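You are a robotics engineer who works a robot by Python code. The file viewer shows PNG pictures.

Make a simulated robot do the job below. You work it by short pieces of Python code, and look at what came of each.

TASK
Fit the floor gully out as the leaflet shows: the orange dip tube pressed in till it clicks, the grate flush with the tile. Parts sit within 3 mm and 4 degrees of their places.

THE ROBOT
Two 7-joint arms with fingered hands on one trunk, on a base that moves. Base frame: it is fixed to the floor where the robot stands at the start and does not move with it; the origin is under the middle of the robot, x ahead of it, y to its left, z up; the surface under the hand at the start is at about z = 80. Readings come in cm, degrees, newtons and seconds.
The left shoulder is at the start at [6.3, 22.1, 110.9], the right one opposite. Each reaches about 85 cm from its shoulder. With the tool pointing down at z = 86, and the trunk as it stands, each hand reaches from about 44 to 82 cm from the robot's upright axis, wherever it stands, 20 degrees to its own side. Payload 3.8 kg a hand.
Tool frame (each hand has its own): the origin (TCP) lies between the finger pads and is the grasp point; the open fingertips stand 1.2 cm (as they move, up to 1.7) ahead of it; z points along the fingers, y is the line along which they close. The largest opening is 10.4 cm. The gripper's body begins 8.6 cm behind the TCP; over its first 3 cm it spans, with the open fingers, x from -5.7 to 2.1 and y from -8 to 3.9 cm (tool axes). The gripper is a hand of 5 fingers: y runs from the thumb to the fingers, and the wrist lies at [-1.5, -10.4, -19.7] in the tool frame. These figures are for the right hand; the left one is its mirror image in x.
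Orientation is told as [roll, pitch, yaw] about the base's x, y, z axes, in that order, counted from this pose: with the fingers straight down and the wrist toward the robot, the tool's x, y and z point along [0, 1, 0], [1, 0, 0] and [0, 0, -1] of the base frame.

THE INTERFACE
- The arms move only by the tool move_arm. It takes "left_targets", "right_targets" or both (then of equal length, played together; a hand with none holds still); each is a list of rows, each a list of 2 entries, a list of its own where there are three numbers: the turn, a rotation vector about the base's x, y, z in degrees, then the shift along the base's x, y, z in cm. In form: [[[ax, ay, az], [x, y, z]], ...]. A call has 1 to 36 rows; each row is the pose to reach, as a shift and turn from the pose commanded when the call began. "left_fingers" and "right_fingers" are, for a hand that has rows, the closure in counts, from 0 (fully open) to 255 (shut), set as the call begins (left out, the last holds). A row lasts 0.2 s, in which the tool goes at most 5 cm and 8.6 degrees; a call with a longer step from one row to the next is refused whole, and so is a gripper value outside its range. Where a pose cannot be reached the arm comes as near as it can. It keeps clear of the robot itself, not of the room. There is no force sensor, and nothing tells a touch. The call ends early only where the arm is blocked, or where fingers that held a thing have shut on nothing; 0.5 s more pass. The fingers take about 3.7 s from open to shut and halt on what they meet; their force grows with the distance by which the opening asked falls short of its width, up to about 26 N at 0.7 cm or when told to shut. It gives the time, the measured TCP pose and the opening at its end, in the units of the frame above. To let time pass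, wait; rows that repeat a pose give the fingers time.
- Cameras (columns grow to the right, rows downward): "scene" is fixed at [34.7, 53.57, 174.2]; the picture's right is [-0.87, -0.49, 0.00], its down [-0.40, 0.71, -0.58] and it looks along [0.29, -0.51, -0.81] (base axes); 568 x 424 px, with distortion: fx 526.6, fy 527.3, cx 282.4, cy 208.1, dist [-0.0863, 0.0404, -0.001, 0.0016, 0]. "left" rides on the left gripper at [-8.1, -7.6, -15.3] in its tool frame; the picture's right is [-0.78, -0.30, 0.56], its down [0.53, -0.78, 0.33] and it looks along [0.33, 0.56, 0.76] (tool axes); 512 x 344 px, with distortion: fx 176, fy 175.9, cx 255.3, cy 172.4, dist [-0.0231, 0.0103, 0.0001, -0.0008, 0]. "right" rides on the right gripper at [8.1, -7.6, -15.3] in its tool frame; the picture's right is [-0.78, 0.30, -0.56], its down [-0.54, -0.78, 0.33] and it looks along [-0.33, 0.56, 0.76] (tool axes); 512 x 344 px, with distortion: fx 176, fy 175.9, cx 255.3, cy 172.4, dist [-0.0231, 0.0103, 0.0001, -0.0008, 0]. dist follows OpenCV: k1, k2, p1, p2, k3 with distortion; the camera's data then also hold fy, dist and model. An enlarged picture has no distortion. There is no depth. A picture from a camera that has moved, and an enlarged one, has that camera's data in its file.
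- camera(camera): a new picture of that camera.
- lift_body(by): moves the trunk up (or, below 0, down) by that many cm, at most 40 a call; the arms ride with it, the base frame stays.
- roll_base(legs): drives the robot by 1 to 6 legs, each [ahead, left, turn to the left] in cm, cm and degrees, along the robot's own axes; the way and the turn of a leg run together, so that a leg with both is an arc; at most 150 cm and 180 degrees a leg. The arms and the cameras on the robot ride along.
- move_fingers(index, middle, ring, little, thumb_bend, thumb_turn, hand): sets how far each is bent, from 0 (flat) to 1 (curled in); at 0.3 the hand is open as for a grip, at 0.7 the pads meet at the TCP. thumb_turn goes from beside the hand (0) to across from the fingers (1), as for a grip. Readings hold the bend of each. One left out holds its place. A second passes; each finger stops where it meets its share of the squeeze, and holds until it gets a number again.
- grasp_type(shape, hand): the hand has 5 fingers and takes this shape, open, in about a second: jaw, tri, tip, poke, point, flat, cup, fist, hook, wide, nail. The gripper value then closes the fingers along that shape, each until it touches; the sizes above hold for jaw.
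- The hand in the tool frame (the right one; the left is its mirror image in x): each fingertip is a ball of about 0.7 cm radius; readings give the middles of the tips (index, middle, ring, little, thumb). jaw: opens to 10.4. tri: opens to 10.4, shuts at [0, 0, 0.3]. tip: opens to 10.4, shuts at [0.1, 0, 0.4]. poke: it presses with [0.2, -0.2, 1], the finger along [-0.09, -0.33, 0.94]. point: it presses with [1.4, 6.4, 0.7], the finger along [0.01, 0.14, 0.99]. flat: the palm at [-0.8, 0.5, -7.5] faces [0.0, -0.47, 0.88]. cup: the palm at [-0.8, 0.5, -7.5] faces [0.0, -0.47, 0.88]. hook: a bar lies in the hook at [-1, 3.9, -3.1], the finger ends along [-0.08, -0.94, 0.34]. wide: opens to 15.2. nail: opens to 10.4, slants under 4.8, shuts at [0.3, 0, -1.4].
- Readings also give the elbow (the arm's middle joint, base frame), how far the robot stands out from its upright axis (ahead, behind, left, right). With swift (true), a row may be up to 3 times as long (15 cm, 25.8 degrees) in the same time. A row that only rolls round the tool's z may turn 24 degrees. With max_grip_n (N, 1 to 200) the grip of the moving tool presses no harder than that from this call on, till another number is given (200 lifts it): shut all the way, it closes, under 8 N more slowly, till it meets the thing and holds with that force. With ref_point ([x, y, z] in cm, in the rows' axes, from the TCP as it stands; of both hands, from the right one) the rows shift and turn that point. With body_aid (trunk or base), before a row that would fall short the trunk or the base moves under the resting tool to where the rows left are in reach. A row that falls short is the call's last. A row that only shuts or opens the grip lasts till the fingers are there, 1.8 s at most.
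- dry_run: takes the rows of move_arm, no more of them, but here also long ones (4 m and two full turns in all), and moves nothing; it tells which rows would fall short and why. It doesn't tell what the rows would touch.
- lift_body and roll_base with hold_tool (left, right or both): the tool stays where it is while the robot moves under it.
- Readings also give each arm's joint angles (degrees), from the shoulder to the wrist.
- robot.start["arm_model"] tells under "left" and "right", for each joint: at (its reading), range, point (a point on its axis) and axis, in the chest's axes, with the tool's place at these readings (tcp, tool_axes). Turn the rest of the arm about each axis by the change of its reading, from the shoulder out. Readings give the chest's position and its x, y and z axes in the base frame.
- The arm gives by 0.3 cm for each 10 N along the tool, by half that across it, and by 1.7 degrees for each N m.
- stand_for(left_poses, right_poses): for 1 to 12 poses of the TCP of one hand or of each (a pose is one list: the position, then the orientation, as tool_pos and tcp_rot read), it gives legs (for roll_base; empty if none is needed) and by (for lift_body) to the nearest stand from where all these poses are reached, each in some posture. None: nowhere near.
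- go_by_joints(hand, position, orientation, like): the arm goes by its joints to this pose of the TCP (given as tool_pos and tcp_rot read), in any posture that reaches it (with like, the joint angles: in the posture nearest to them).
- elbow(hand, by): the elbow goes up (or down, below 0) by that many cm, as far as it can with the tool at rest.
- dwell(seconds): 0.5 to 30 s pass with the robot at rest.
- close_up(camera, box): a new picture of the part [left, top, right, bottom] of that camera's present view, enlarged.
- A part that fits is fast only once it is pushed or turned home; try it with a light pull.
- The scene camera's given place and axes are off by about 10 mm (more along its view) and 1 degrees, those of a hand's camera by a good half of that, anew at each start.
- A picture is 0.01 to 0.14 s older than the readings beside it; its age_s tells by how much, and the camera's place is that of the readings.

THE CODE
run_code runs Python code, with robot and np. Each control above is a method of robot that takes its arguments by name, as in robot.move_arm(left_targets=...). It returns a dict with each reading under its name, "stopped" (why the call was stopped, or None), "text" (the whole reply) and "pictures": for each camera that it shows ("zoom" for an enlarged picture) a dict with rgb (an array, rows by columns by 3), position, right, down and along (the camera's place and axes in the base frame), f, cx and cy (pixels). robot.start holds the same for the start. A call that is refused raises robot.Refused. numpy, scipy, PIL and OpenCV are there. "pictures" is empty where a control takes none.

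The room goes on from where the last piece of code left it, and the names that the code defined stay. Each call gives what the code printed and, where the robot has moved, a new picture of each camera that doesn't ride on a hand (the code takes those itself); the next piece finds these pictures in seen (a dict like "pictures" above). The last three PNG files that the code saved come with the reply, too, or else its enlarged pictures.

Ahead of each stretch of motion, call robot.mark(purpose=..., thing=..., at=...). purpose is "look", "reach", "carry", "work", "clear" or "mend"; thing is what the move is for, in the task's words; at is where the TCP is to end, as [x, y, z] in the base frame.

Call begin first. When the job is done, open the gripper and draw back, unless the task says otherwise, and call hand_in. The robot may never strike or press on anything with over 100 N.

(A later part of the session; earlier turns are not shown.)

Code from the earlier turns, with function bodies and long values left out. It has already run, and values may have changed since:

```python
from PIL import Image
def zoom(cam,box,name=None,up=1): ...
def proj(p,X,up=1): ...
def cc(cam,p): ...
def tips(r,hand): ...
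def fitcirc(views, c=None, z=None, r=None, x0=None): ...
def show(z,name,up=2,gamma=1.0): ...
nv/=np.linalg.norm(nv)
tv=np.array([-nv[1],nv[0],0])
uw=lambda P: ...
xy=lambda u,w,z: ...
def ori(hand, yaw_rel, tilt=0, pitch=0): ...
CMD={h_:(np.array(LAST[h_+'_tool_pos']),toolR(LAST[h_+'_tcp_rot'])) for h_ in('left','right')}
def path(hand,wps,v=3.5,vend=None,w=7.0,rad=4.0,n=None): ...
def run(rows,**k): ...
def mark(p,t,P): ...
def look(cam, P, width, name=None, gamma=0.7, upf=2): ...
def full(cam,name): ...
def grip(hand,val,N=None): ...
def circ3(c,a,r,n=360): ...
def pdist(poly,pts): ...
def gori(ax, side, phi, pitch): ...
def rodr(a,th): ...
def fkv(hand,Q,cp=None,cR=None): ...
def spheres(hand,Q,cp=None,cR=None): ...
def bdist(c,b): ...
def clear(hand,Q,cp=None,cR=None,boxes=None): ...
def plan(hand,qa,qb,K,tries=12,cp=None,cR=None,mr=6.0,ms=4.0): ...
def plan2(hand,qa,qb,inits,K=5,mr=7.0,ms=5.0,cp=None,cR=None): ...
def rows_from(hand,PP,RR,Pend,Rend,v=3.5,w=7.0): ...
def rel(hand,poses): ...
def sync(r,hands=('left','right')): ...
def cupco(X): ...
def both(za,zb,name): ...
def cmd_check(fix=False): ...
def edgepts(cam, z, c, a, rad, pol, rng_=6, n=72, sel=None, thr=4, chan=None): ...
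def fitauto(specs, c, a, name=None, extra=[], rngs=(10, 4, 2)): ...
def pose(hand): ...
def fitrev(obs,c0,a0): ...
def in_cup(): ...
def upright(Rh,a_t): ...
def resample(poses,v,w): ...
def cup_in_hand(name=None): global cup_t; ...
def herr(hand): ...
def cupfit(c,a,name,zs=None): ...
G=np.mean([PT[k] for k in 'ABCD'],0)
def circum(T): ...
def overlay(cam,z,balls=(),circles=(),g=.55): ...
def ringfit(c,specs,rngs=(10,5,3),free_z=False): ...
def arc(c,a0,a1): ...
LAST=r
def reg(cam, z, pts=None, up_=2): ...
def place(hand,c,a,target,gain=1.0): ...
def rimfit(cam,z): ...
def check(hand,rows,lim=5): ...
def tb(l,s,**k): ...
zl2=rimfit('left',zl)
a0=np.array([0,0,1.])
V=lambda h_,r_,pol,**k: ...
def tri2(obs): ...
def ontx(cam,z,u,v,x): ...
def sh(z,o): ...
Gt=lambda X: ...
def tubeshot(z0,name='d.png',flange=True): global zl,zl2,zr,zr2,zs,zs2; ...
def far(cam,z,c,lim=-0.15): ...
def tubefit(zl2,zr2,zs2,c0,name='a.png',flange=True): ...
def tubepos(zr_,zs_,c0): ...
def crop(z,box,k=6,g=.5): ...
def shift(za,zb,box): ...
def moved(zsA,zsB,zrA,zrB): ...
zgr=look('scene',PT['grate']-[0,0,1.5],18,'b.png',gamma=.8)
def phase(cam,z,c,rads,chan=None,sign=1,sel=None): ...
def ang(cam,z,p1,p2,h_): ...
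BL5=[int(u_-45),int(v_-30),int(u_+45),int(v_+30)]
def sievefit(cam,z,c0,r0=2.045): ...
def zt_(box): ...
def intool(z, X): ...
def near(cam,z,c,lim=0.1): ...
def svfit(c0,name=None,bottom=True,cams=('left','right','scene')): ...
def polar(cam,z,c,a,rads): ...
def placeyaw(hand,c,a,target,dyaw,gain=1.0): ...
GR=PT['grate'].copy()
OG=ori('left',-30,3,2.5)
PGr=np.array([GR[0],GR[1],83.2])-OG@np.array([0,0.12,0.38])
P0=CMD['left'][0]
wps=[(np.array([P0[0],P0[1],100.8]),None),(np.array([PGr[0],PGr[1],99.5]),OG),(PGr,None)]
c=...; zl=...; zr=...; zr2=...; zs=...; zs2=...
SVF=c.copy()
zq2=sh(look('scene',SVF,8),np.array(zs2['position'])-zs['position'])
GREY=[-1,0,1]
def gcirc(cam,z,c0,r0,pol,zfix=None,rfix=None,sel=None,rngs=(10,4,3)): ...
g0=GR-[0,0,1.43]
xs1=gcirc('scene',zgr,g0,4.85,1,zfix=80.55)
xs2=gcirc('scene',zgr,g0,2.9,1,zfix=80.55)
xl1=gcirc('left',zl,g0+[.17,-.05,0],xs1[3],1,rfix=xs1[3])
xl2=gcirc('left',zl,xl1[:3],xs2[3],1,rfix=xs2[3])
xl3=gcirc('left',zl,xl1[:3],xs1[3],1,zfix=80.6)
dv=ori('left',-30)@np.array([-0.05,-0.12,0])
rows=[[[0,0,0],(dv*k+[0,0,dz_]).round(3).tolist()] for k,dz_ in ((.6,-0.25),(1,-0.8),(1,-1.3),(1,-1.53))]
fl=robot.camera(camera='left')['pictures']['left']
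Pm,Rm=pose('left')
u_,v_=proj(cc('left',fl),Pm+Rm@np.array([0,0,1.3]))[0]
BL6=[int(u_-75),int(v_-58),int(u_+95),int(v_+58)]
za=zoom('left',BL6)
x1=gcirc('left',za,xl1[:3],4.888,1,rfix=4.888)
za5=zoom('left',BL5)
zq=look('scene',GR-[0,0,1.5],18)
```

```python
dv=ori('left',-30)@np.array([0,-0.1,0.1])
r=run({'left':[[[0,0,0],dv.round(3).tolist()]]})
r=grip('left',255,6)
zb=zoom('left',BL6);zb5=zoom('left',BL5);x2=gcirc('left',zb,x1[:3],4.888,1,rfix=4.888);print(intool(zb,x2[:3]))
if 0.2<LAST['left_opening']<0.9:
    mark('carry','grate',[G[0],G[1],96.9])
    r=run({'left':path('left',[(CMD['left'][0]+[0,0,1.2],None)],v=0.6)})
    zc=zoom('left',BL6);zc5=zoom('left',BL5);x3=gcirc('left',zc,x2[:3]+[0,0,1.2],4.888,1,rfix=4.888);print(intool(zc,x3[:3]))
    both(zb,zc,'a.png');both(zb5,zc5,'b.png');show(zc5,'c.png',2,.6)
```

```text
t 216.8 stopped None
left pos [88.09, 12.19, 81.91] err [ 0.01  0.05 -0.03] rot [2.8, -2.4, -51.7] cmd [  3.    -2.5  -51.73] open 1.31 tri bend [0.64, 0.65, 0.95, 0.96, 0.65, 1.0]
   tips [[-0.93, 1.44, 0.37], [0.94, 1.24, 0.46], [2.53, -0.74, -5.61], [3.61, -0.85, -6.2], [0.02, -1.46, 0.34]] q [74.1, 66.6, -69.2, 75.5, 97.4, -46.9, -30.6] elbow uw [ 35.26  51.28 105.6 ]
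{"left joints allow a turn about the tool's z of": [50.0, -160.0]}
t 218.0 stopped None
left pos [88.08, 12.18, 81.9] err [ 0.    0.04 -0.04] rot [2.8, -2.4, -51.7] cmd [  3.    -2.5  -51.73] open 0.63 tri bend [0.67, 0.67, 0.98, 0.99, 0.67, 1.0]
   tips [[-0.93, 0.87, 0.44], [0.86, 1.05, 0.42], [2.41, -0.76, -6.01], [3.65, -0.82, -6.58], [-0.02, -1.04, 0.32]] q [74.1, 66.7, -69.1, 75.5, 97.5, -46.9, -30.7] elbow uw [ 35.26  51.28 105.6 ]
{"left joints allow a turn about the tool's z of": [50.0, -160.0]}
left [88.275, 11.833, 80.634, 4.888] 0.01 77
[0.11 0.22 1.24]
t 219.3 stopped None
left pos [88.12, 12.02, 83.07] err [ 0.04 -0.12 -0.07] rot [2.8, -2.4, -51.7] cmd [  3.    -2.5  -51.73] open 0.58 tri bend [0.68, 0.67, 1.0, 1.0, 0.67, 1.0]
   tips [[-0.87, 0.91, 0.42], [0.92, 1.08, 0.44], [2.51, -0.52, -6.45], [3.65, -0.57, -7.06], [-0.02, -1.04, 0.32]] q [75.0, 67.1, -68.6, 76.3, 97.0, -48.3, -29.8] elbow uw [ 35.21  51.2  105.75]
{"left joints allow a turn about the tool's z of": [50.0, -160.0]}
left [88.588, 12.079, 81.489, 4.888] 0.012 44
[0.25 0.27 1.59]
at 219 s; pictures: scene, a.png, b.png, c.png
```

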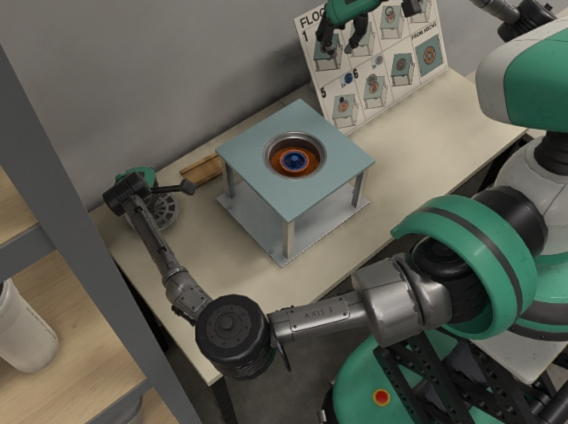

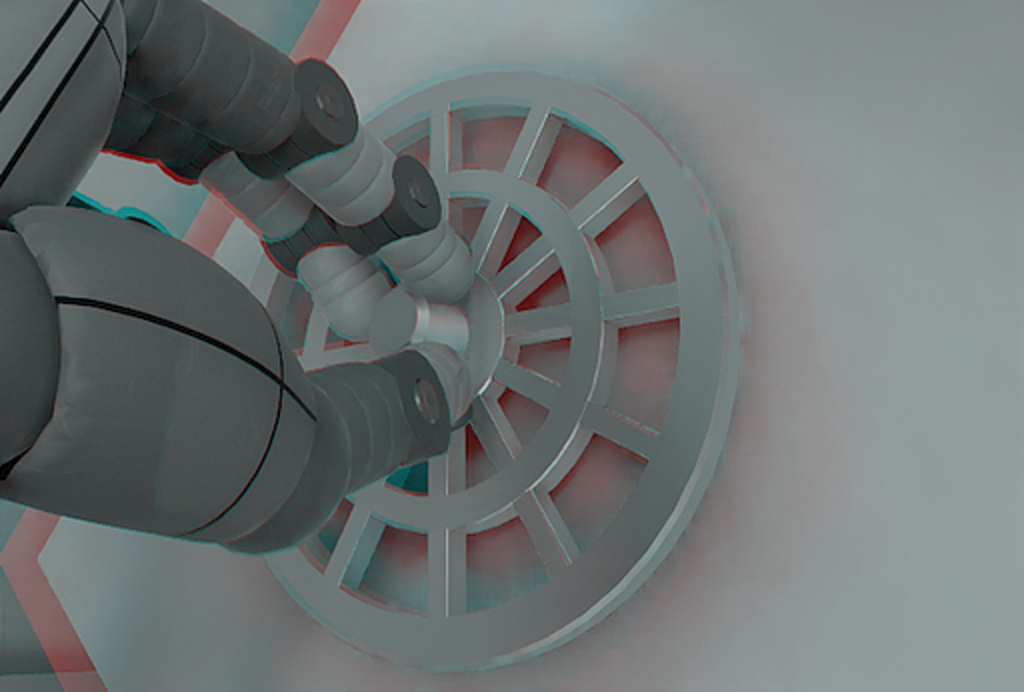

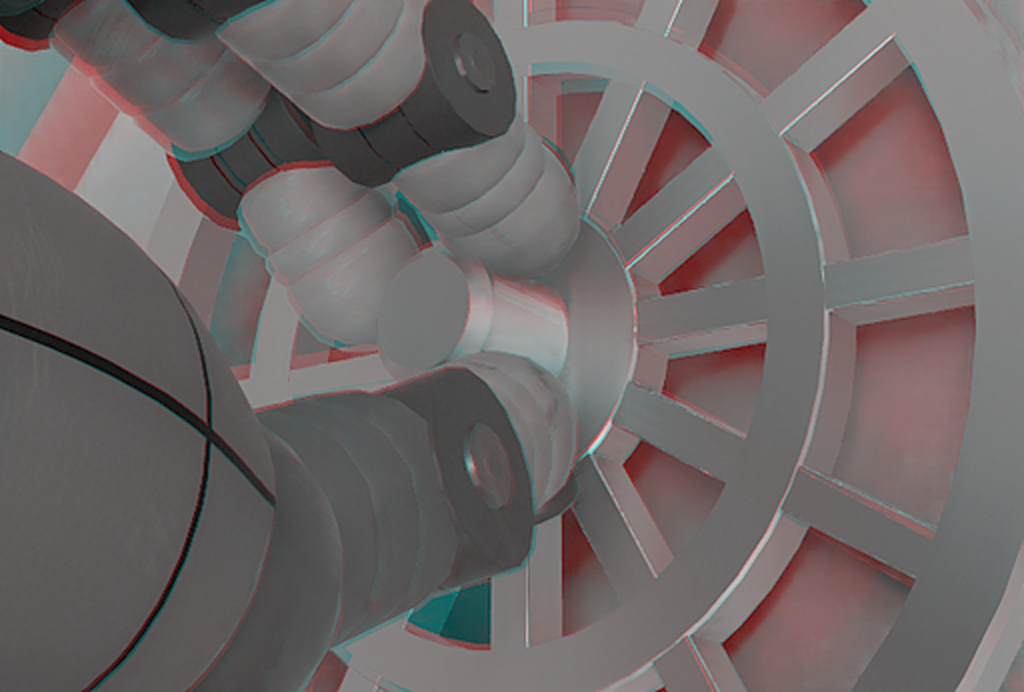

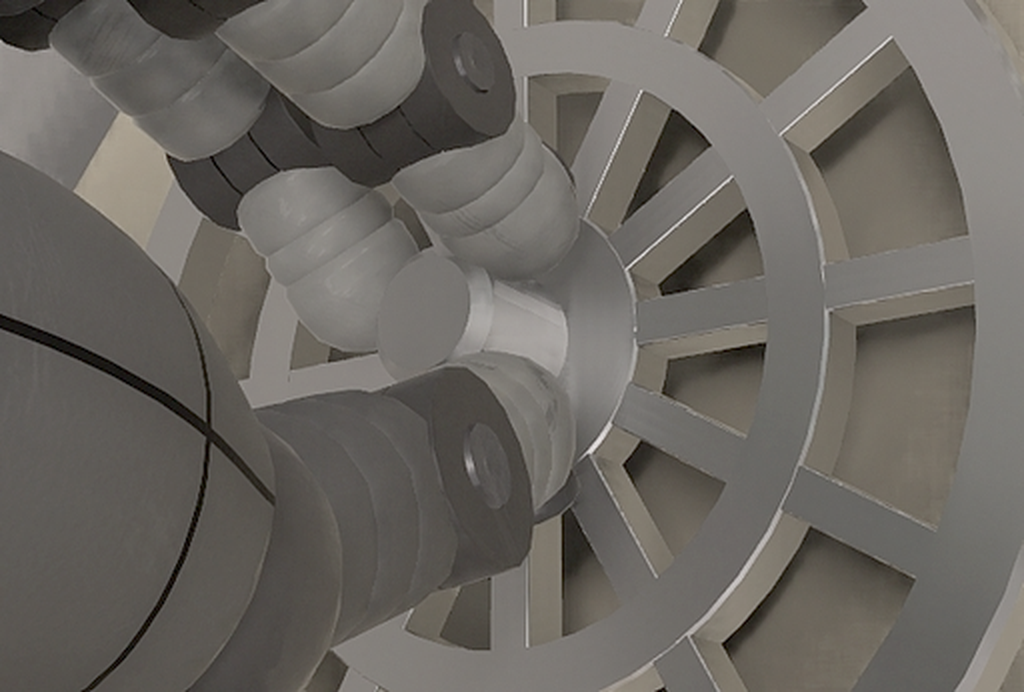

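```python
ph=phase('left',zb,x2[:3],[3.9,4.2,4.5],GREY);print(ph)
OG2=ori('left',-38.7,3,2.5)
Pg=np.array([G[0],G[1],96.85])-OG2@np.array([-0.02,0.08,1.25])
P0=CMD['left'][0]
wps=[(np.array([P0[0],P0[1],101.3]),None),(np.array([Pg[0],Pg[1],100.5]),OG2),(Pg,None)]
rows=path('left',wps,v=2.2,rad=7)
for rw in rows:
    P=CMD['left'][0]+rw[1]; print(np.round(uw(P),1),end=' ')
if check('left',rows):
    r=run({'left':rows})
    zd=zoom('left',BL6);both(zc,zd,'c.png')
    def gshot():
        global zl,zr,zs,zl2,zr2,zs2
        zl=look('left',[G[0],G[1],95.7],21); zr=look('right',[G[0],G[1],95.7],20); zs=look('scene',[G[0],G[1],95.7],18)
        zl2=rimfit('left',zl); zr2=rimfit('right',zr); zs2=rimfit('scene',zs)
        show(zl,'a.png',2,.8);show(zr,'b.png',2,.8)
    gshot()
```

```text
(np.float64(7.9), np.float64(1.1))
[77.4 43.7 83.7] [77.4 43.7 85.3] [77.4 43.7 87.4] [77.4 43.7 89.6] [77.4 43.7 91.7] [77.4 43.7 93.9] [77.4 43.6 95.9] [77.1 43.3 97.6] [76.7 42.6 99. ] [ 76.1  41.7 100. ] [ 75.3  40.6 100.7] [ 74.3  39.1 101.1] [ 73.2  37.4 101.1] [ 72.   35.6 101. ] [ 70.8  33.8 101. ] [ 69.6  32.1 100.9] [ 68.4  30.3 100.9] [ 67.2  28.5 100.8] [ 66.1  26.7 100.8] [ 64.9  24.9 100.7] [ 63.7  23.1 100.6] [ 62.5  21.3 100.6] [ 61.3  19.6 100.5] [60.8 18.9 99.5] [60.8 18.9 98.5] [60.8 18.9 98.1] end q [ 90.  72. -66. 132.  80. -67.  22.] {'table': (2.0, (0, 8)), 'stand': (0.9, (13, 8)), 'wall': (3.6, (0, 9)), 'shelf': (2.1, (4, 2))}
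26 every row is in reach

t 224.9 stopped None
left pos [63.51, -4.64, 98.21] err [-0.01  0.2   0.11] rot [2.8, -2.5, -60.4] cmd [  3.    -2.5  -60.43] open 0.61 tri bend [0.68, 0.68, 1.0, 1.0, 0.67, 1.0]
   tips [[-0.87, 0.91, 0.42], [0.92, 1.08, 0.44], [2.51, -0.52, -6.45], [3.65, -0.57, -7.06], [-0.02, -1.04, 0.32]] q [91.1, 72.5, -66.7, 131.7, 80.8, -66.4, 21.7] elbow uw [ 33.92  52.36 109.81]
{"left joints allow a turn about the tool's z of": [190.0, -160.0]}
left rim offset [ 0.22 -0.04  0.  ] 74 0.01
right rim offset [0.14 0.18 0.  ] 77 0.022
scene rim offset [0.03 0.   0.  ] 72 0.016
at 225 s; pictures: scene, c.png, a.png, b.png
```

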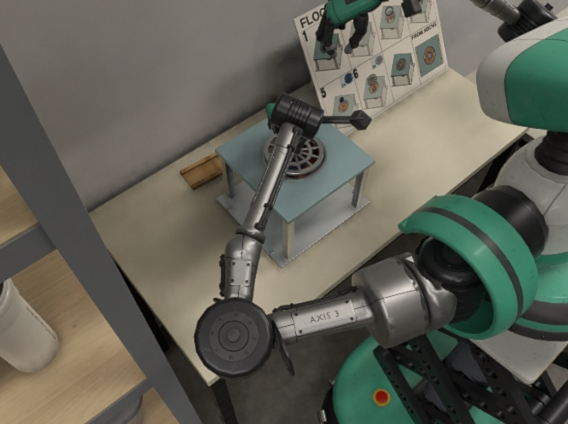

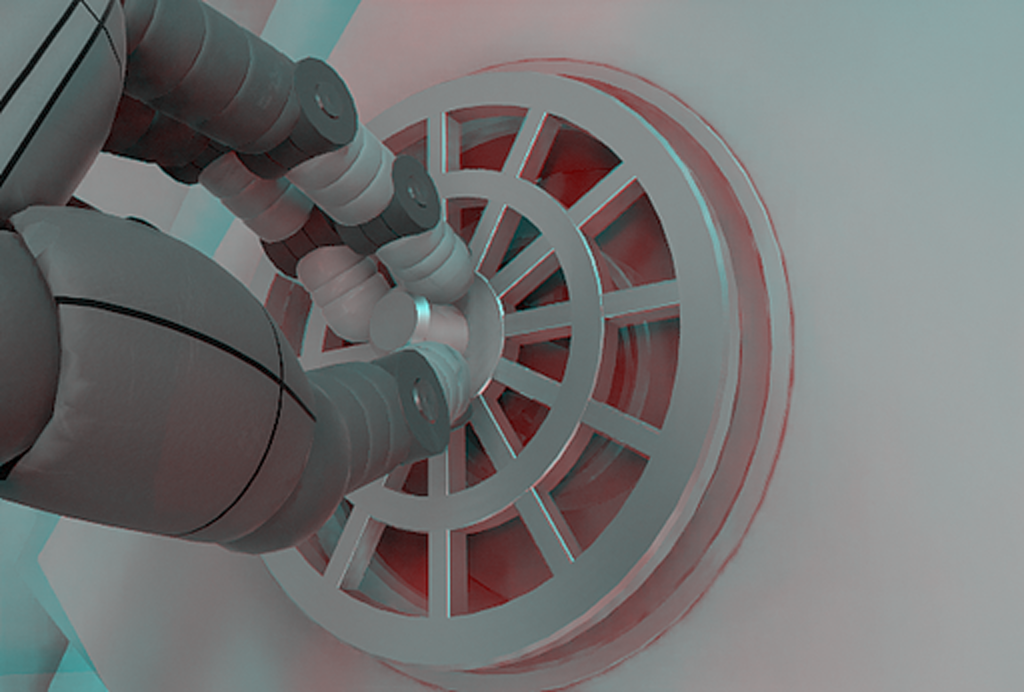

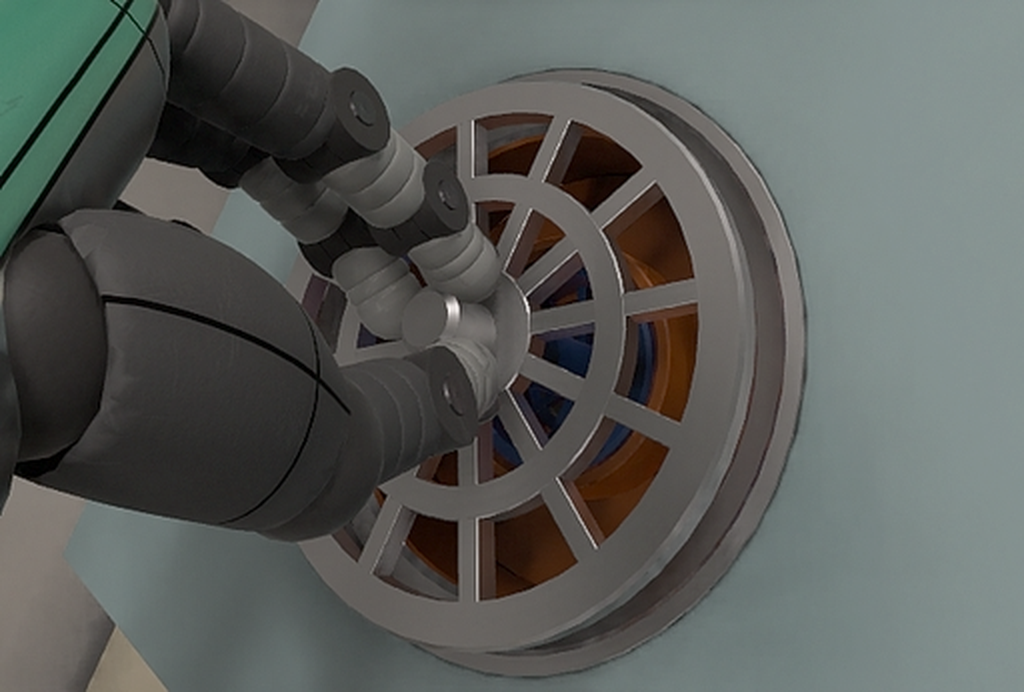

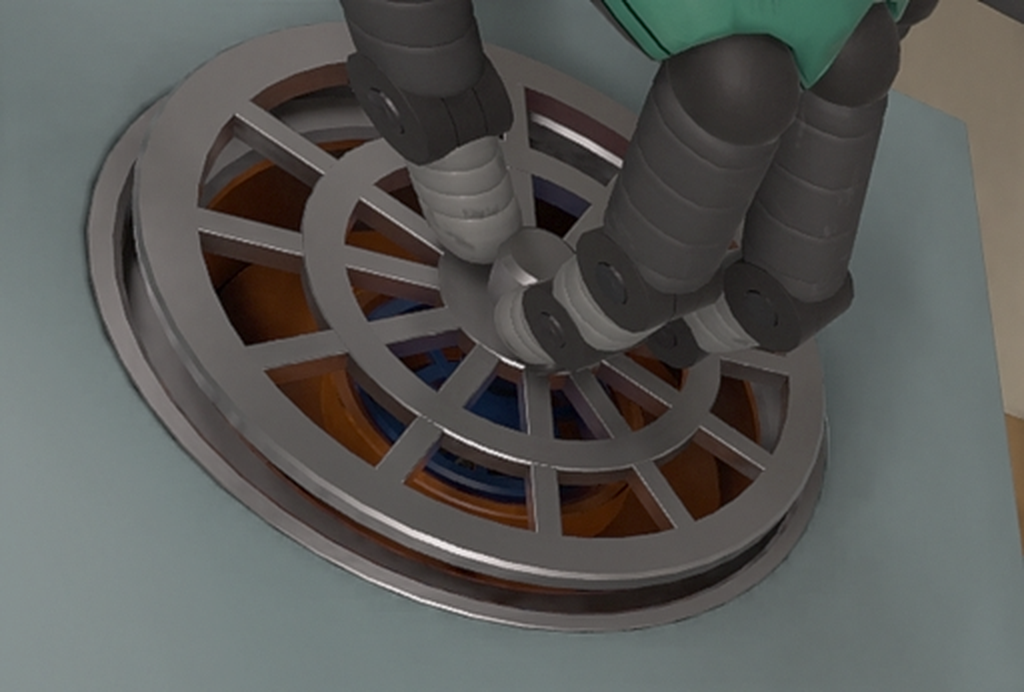

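```python
def gfit(c0,name=None,cams=('left','right','scene')):
    sp=[]
    offs=lambda X,p:abs((np.degrees(np.arctan2((X-c0)@tv,(X-c0)@nv)))%30-15)<10
    for cam,z in (('left',zl2),('right',zr2),('scene',zs2)):
        if cam in cams:
            sp+=[(cam,z,0,4.888,1,dict(n=150,thr=3,sel=offs)),(cam,z,0,2.885,1,dict(n=100,thr=3,sel=offs))]
    c,a,e=fitauto(sp,c0,a0,name,rngs=(7,3,2));print(c,c-G,np.degrees(a[:2]),e);return c,a
c0=np.array([G[0],G[1],96.85])
for cams in (('left',),('right',),('right','scene')): gfit(c0,cams=cams)
gfit(c0,'q.png',('left','right'));c,a=gfit(c0)
print([ang('left',zl2,*p,c[2]) for p in (((464,122),(468,600)),((562,118),(368,570)))],[ang('right',zr2,*p,c[2]) for p in (((243,106),(768,462)),((198,219),(789,367)),((515,85),(549,535)))])
Image.fromarray(np.vstack([polar(cam,z,c,a,np.linspace(1.4,5.7,70)) for cam,z in (('left',zl2),('right',zr2),('scene',zs2))])).save('r.png')
```

```text
[63.72 -4.82 96.84] [0.09 0.11 1.32] [-1.4  -2.19] 0.002
[63.76 -4.8  96.7 ] [0.13 0.13 1.18] [-1.3  -2.41] 0.008
[63.74 -4.83 96.76] [0.12 0.1  1.23] [-1.21 -2.35] 0.009
[63.74 -4.83 96.77] [0.11 0.1  1.25] [-1.39 -2.11] 0.01
[63.74 -4.83 96.77] [0.12 0.1  1.24] [-1.41 -2.23] 0.01
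[np.float64(0.9), np.float64(0.8)] [np.float64(1.5), np.float64(2.7), np.float64(1.5)]
at 225 s; pictures: q.png, r.png
```

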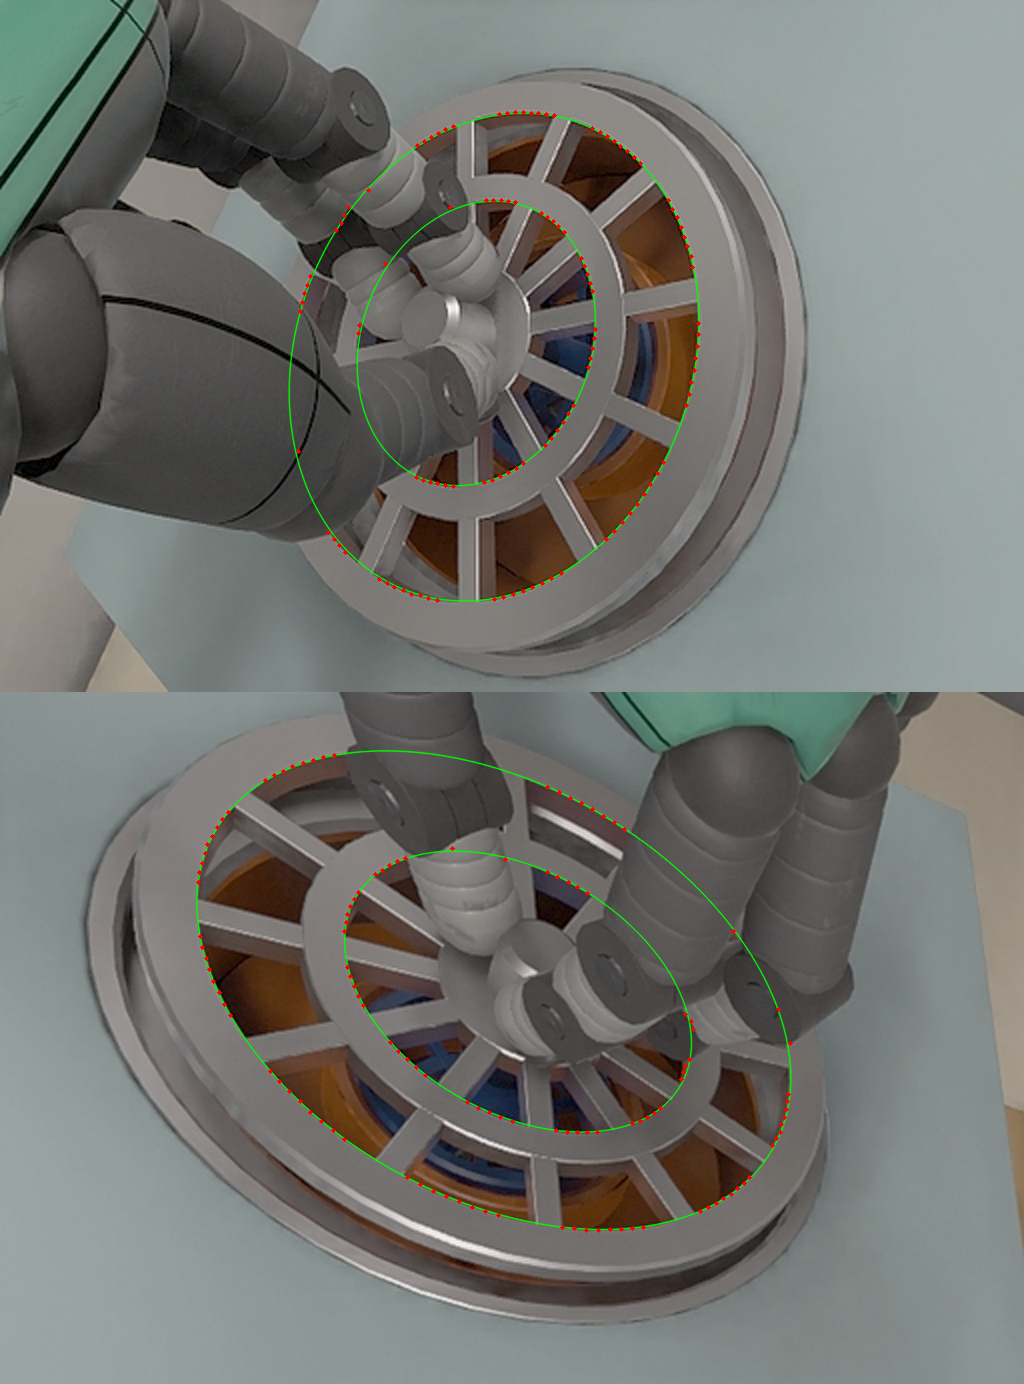

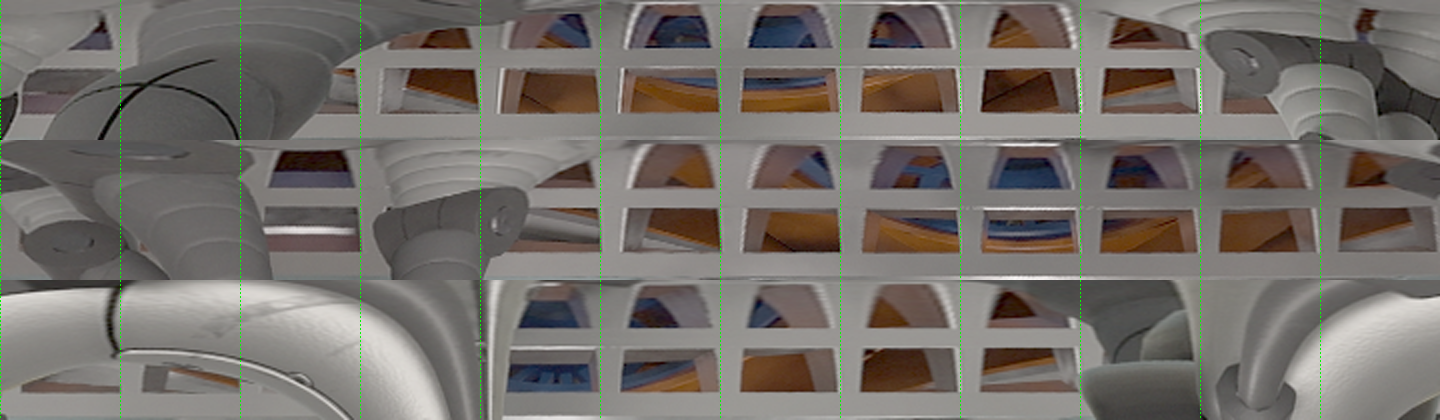

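```python
P1,R1=placeyaw('left',c,a,np.array([G[0],G[1],96.15]),-2.6,0.95)
r=run({'left':path('left',[(P1,R1)],n=3)})
gshot();c,a=gfit(np.array([G[0],G[1],96.17]));ze=zoom('left',BL6);both(zd,ze,'c.png')
```

```text
t 226.0 stopped None
left pos [63.42, -4.89, 97.45] err [-0.02 -0.02 -0.03] rot [0.6, -3.6, -62.8] cmd [  0.79  -3.67 -62.91] open 0.6 tri bend [0.68, 0.68, 1.0, 1.0, 0.67, 1.0]
   tips [[-0.87, 0.91, 0.42], [0.92, 1.08, 0.44], [2.51, -0.52, -6.45], [3.65, -0.57, -7.06], [-0.02, -1.04, 0.32]] q [89.3, 74.0, -66.7, 131.0, 83.4, -62.4, 17.7] elbow uw [ 32.83  52.79 109.74]
{"left joints allow a turn about the tool's z of": [190.0, -170.0]}
left rim offset [0.2  0.02 0.  ] 90 0.013
right rim offset [0.12 0.16 0.  ] 95 0.023
scene rim offset [0.03 0.   0.  ] 78 0.016
[63.66 -4.98 96.06] [ 0.04 -0.05  0.54] [-0.72 -0.55] 0.014
at 226 s; pictures: scene, a.png, b.png, c.png
```

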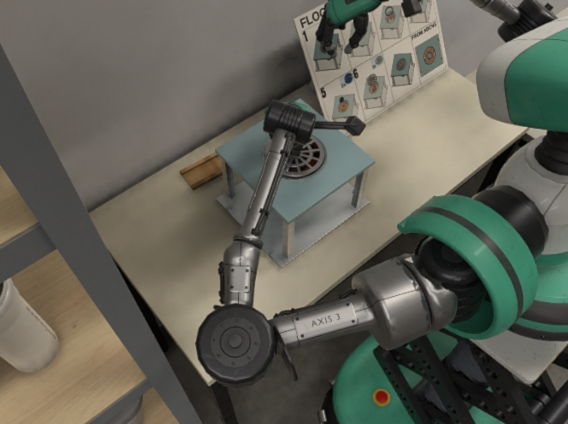

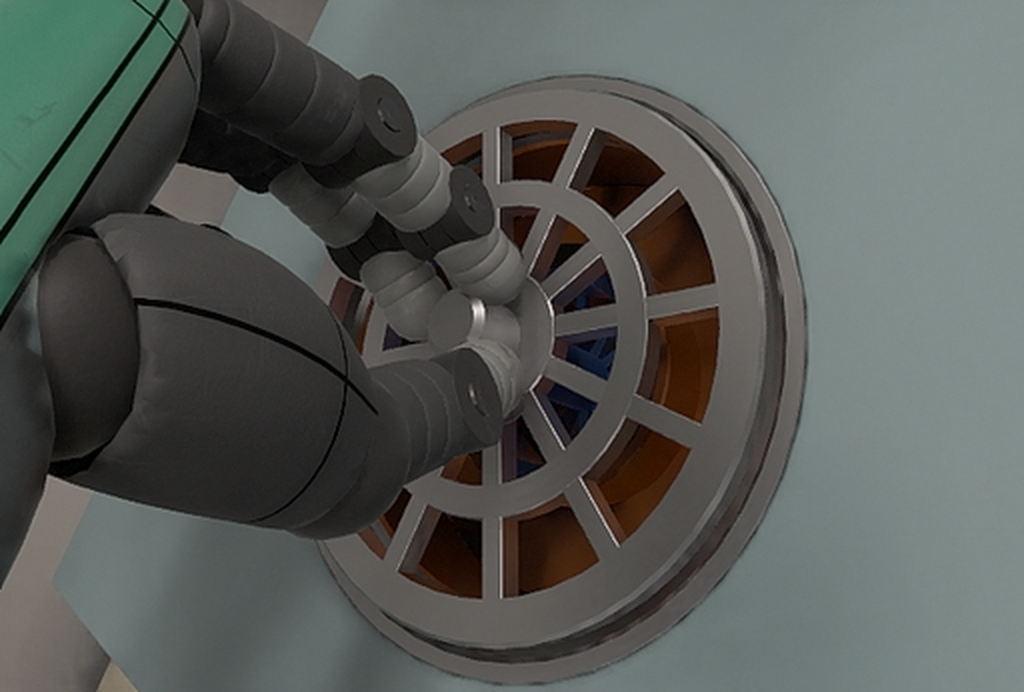

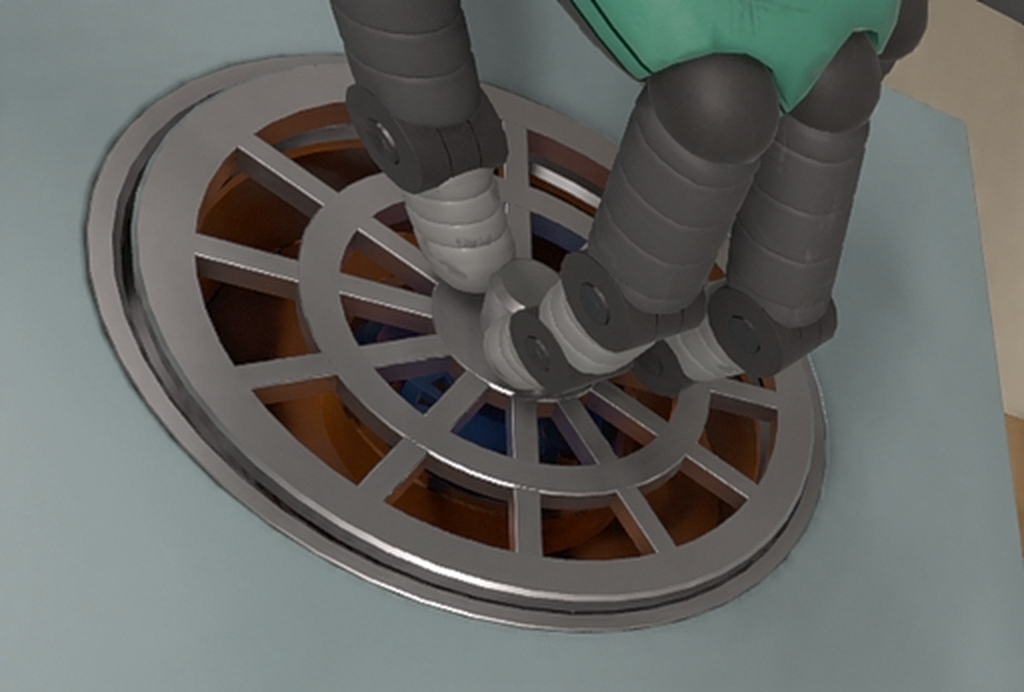

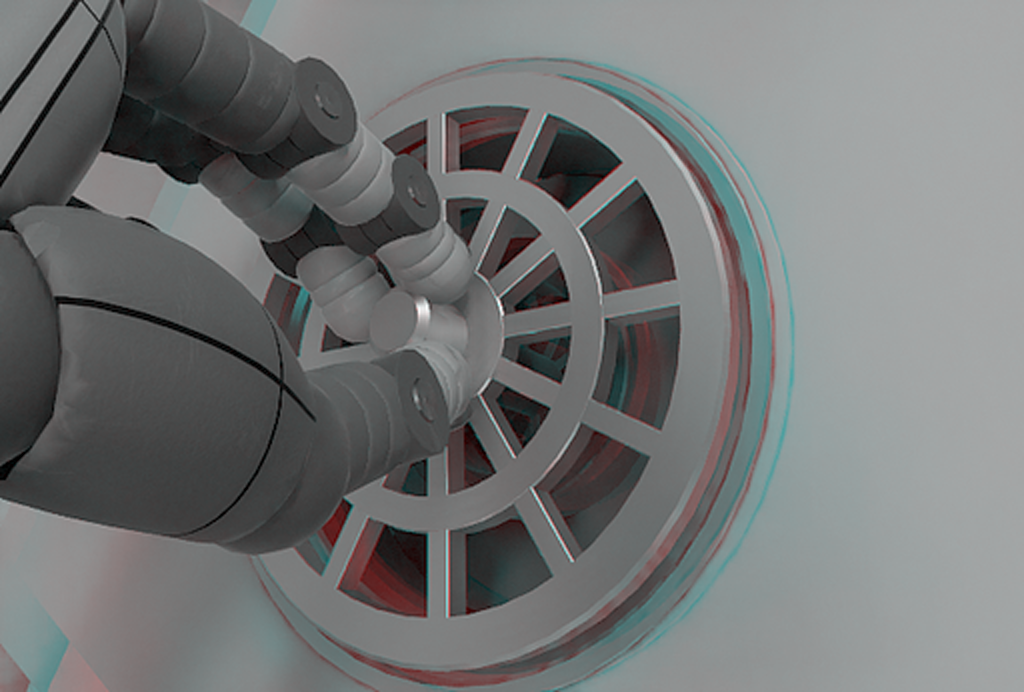

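```python
P1,R1=placeyaw('left',c,a,np.array([G[0],G[1],95.44]),0,0.8)
rows=rel('left',[(P1+[0,0,h_],R1) for h_ in (0.5,0.27,0.08,0)])
r=run({'left':rows})
gshot();c,a=gfit(np.array([G[0],G[1],95.52]));zf=zoom('left',BL6);both(ze,zf,'c.png')
```

```text
t 227.3 stopped None
left pos [63.45, -4.86, 96.9] err [ 0.03 -0.05  0.04] rot [0.1, -4.0, -62.6] cmd [  0.07  -3.8  -62.87] open 0.61 tri bend [0.68, 0.68, 1.0, 1.0, 0.67, 1.0]
   tips [[-0.87, 0.91, 0.42], [0.92, 1.08, 0.44], [2.51, -0.52, -6.45], [3.65, -0.57, -7.06], [-0.02, -1.04, 0.32]] q [88.3, 74.8, -66.9, 131.2, 83.1, -60.9, 17.4] elbow uw [ 32.41  52.75 109.59]
{"left joints allow a turn about the tool's z of": [190.0, -170.0]}
left rim offset [ 0.09 -0.06  0.  ] 91 0.01
right rim offset [0.13 0.15 0.  ] 95 0.026
scene rim offset [0.03 0.01 0.  ] 76 0.016
[63.68 -4.94 95.57] [ 0.05 -0.01  0.04] [0.12 0.01] 0.01
at 227 s; pictures: scene, a.png, b.png, c.png
```

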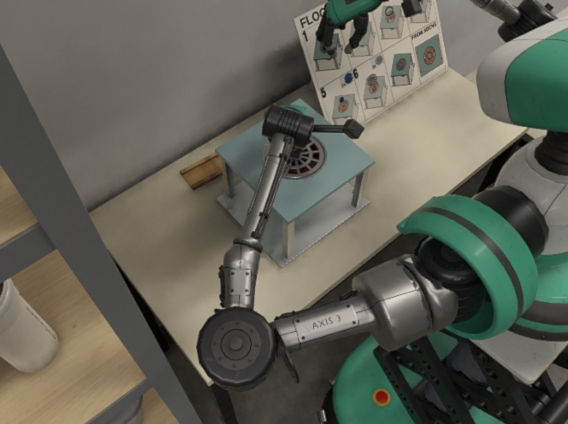

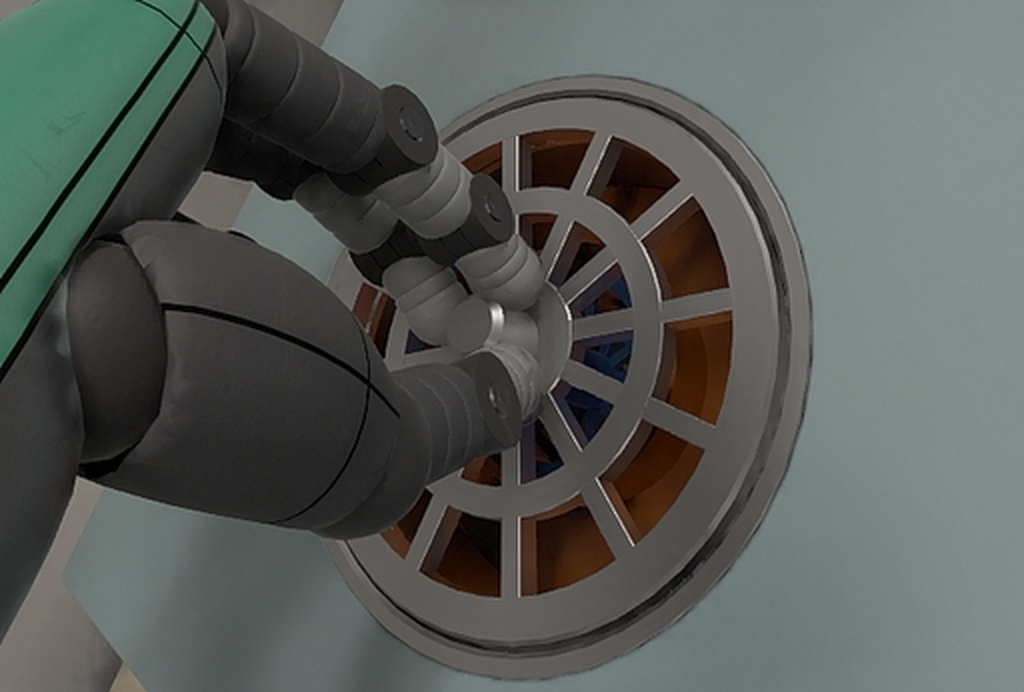

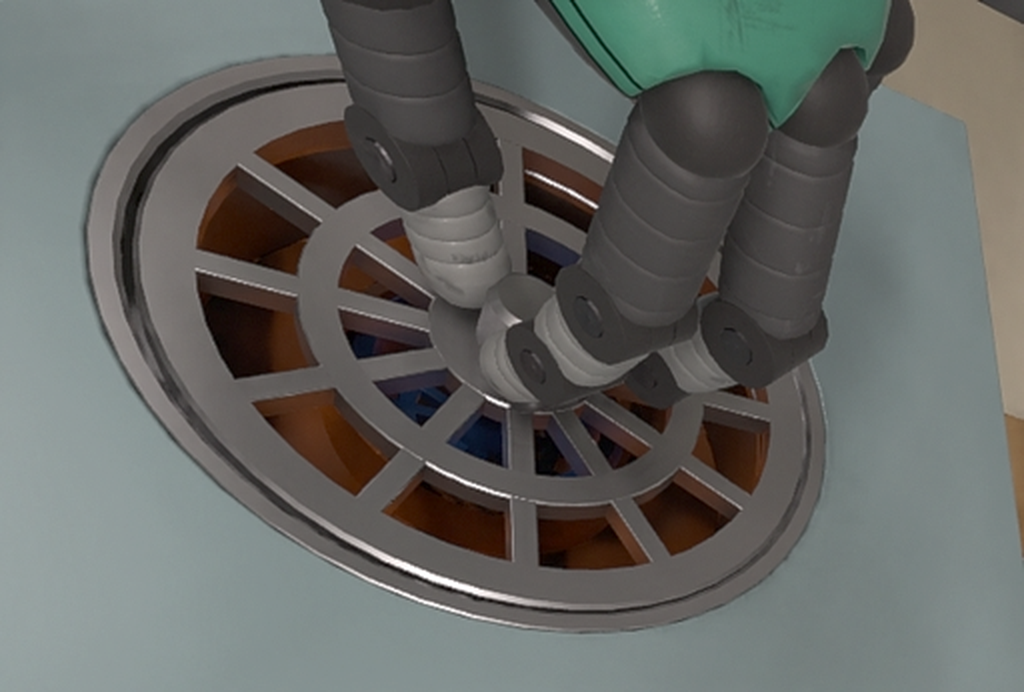

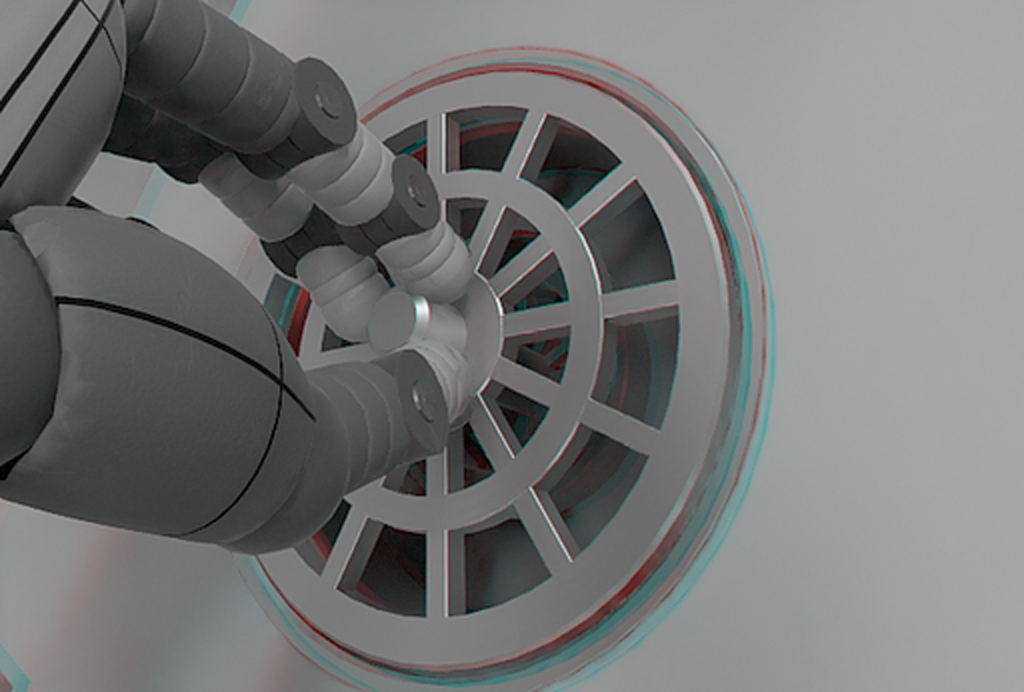

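```python
Pend=xy(59,34,110)
mark('clear','grate',Pend)
r=grip('left',218)
P0=CMD['left'][0]
rows=path('left',[(np.array([P0[0],P0[1],106]),None),(Pend,None)],v=3.0,rad=5)
if check('left',rows):
    r=run({'left':rows,'right':[[[0,0,0],[0,0,0]]]*len(rows)},left_fingers=0,right_fingers=0,max_grip_n=200)
    zr=look('right',[G[0],G[1],95.7],20,'a.png',gamma=.8); zs=look('scene',[G[0],G[1],95.7],18,'b.png',gamma=.8);zl=look('left',[G[0],G[1],95.7],22)
    zl2=rimfit('left',zl); zr2=rimfit('right',zr); zs2=rimfit('scene',zs)
    c,a=gfit(np.array([G[0],G[1],95.52]),cams=('right','scene'));c,a=gfit(np.array([G[0],G[1],95.52]))
    Image.fromarray(np.vstack([polar(cam,z,c,a,np.linspace(1.4,6.4,80)) for cam,z in (('left',zl2),('right',zr2),('scene',zs2))])).save('c.png')
```

```text
t 228.7 stopped None
left pos [63.47, -4.88, 96.88] err [ 0.05 -0.07  0.02] rot [0.1, -4.0, -62.6] cmd [  0.07  -3.8  -62.87] open 1.56 tri bend [0.64, 0.65, 1.0, 1.0, 0.63, 1.0]
   tips [[-0.89, 1.32, 0.49], [0.82, 1.39, 0.39], [2.51, -0.52, -6.45], [3.65, -0.57, -7.06], [-0.02, -1.55, 0.3]] q [88.2, 74.7, -67.0, 131.1, 83.2, -60.9, 17.4] elbow uw [ 32.41  52.75 109.59]
{"left joints allow a turn about the tool's z of": [190.0, -170.0]}
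end q [ 99.  89. -56. 115. 112. -79. -10.] {'stand': (0.3, (0, 8)), 'shelf': (2.6, (1, 2))}
11 every row is in reach

t 231.2 stopped None
left pos [67.39, 10.05, 109.93] err [ 0.02  0.16 -0.07] rot [0.1, -4.2, -62.7] cmd [  0.07  -3.8  -62.87] open 9.86 tri bend [0.3, 0.3, 0.95, 0.97, 0.33, 0.97]
   tips [[-0.91, 5.86, 0.36], [0.86, 5.89, 0.43], [2.46, -0.7, -5.56], [3.56, -0.93, -6.16], [0.06, -5.86, 0.23]] q [98.2, 89.2, -55.0, 115.1, 112.4, -78.5, -9.8] elbow uw [ 25.44  54.73 112.43]
right pos [64.23, -25.36, 105.9] err [ 0.08  0.04 -0.1 ] rot [-6.0, -0.3, 33.3] cmd [-6.   0.  33.4] open 9.58 tri bend [0.31, 0.3, 0.95, 0.96, 0.34, 0.98]
   tips [[0.92, 5.86, 0.24], [-0.8, 5.72, 0.39], [-2.46, -0.74, -5.47], [-3.68, -0.83, -6.22], [-0.08, -5.91, 0.18]] q [91.9, 31.7, -53.9, 99.8, 76.6, -85.9, 5.1] elbow uw [ 48.12 -31.96 108.07]
{"left joints allow a turn about the tool's z of": [80.0, -80.0], "right joints allow a turn about the tool's z of": [170.0, -100.0]}
left rim offset [ 0.16 -0.08  0.  ] 120 0.022
right rim offset [0.13 0.16 0.  ] 120 0.028
scene rim offset [0.02 0.   0.  ] 112 0.022
[63.68 -4.94 95.56] [ 0.06 -0.01  0.04] [0.2  0.01] 0.01
[63.69 -4.94 95.56] [ 0.06 -0.01  0.04] [ 0.1 -0. ] 0.01
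at 233 s; pictures: scene, a.png, b.png, c.png
```

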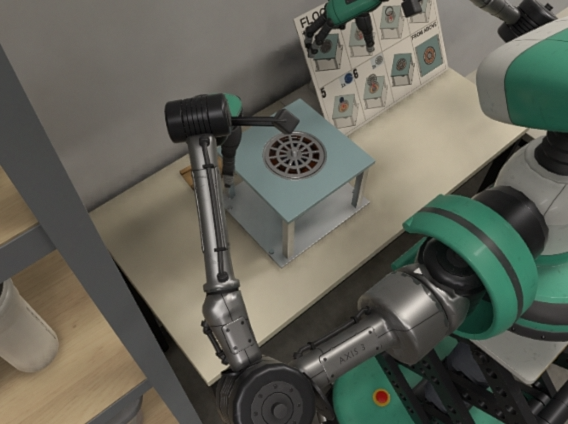

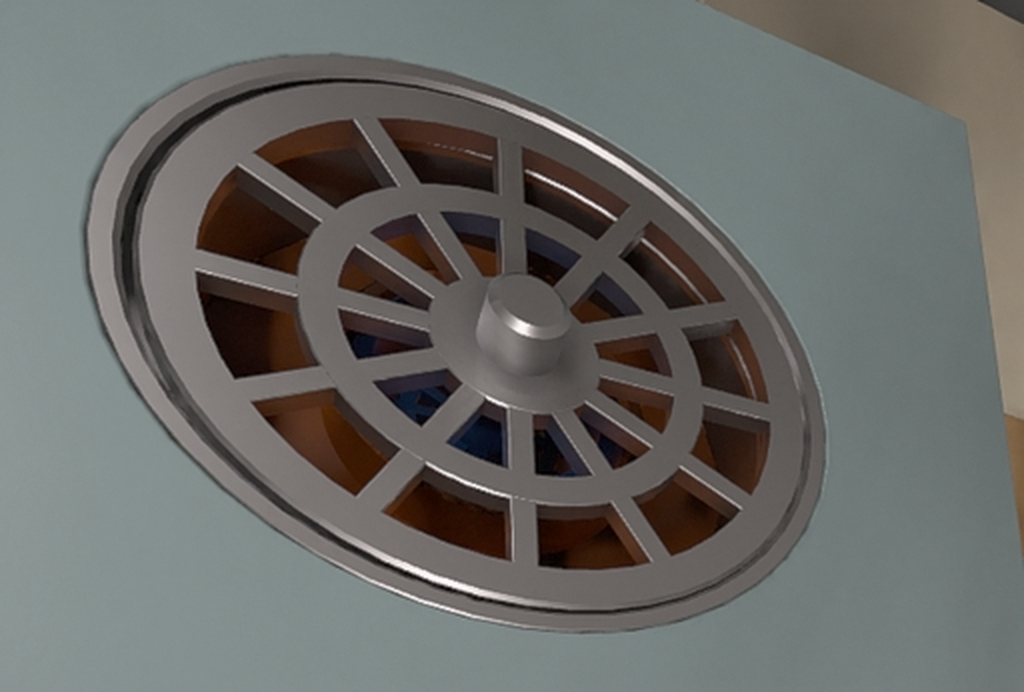

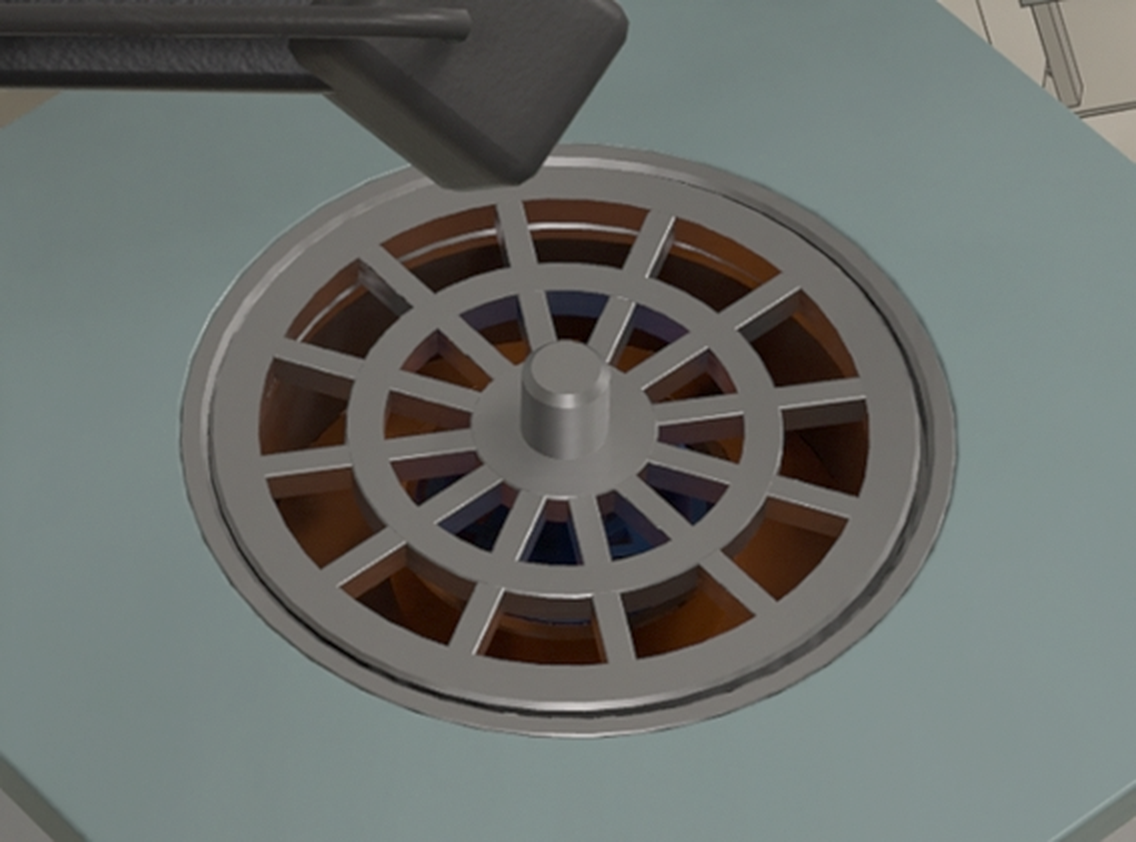

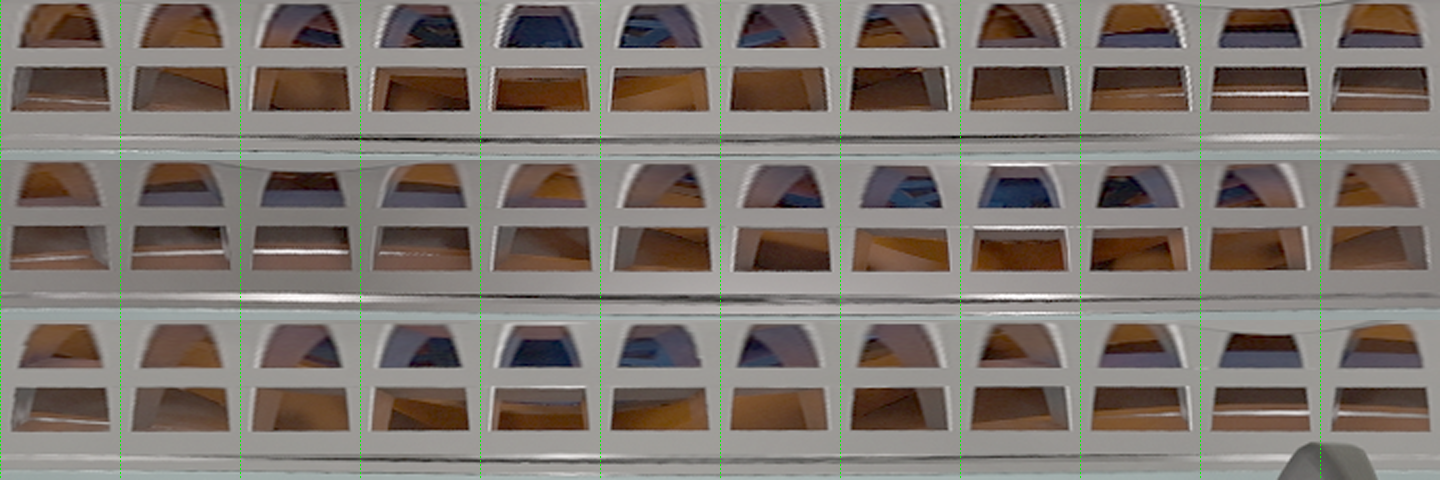

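```python
p=robot.camera(camera='scene')['pictures']['scene'];both(robot.start['pictures']['scene'],p,'s.png');full('left','t.png');
```

```text
at 235 s; pictures: s.png, t.png
```

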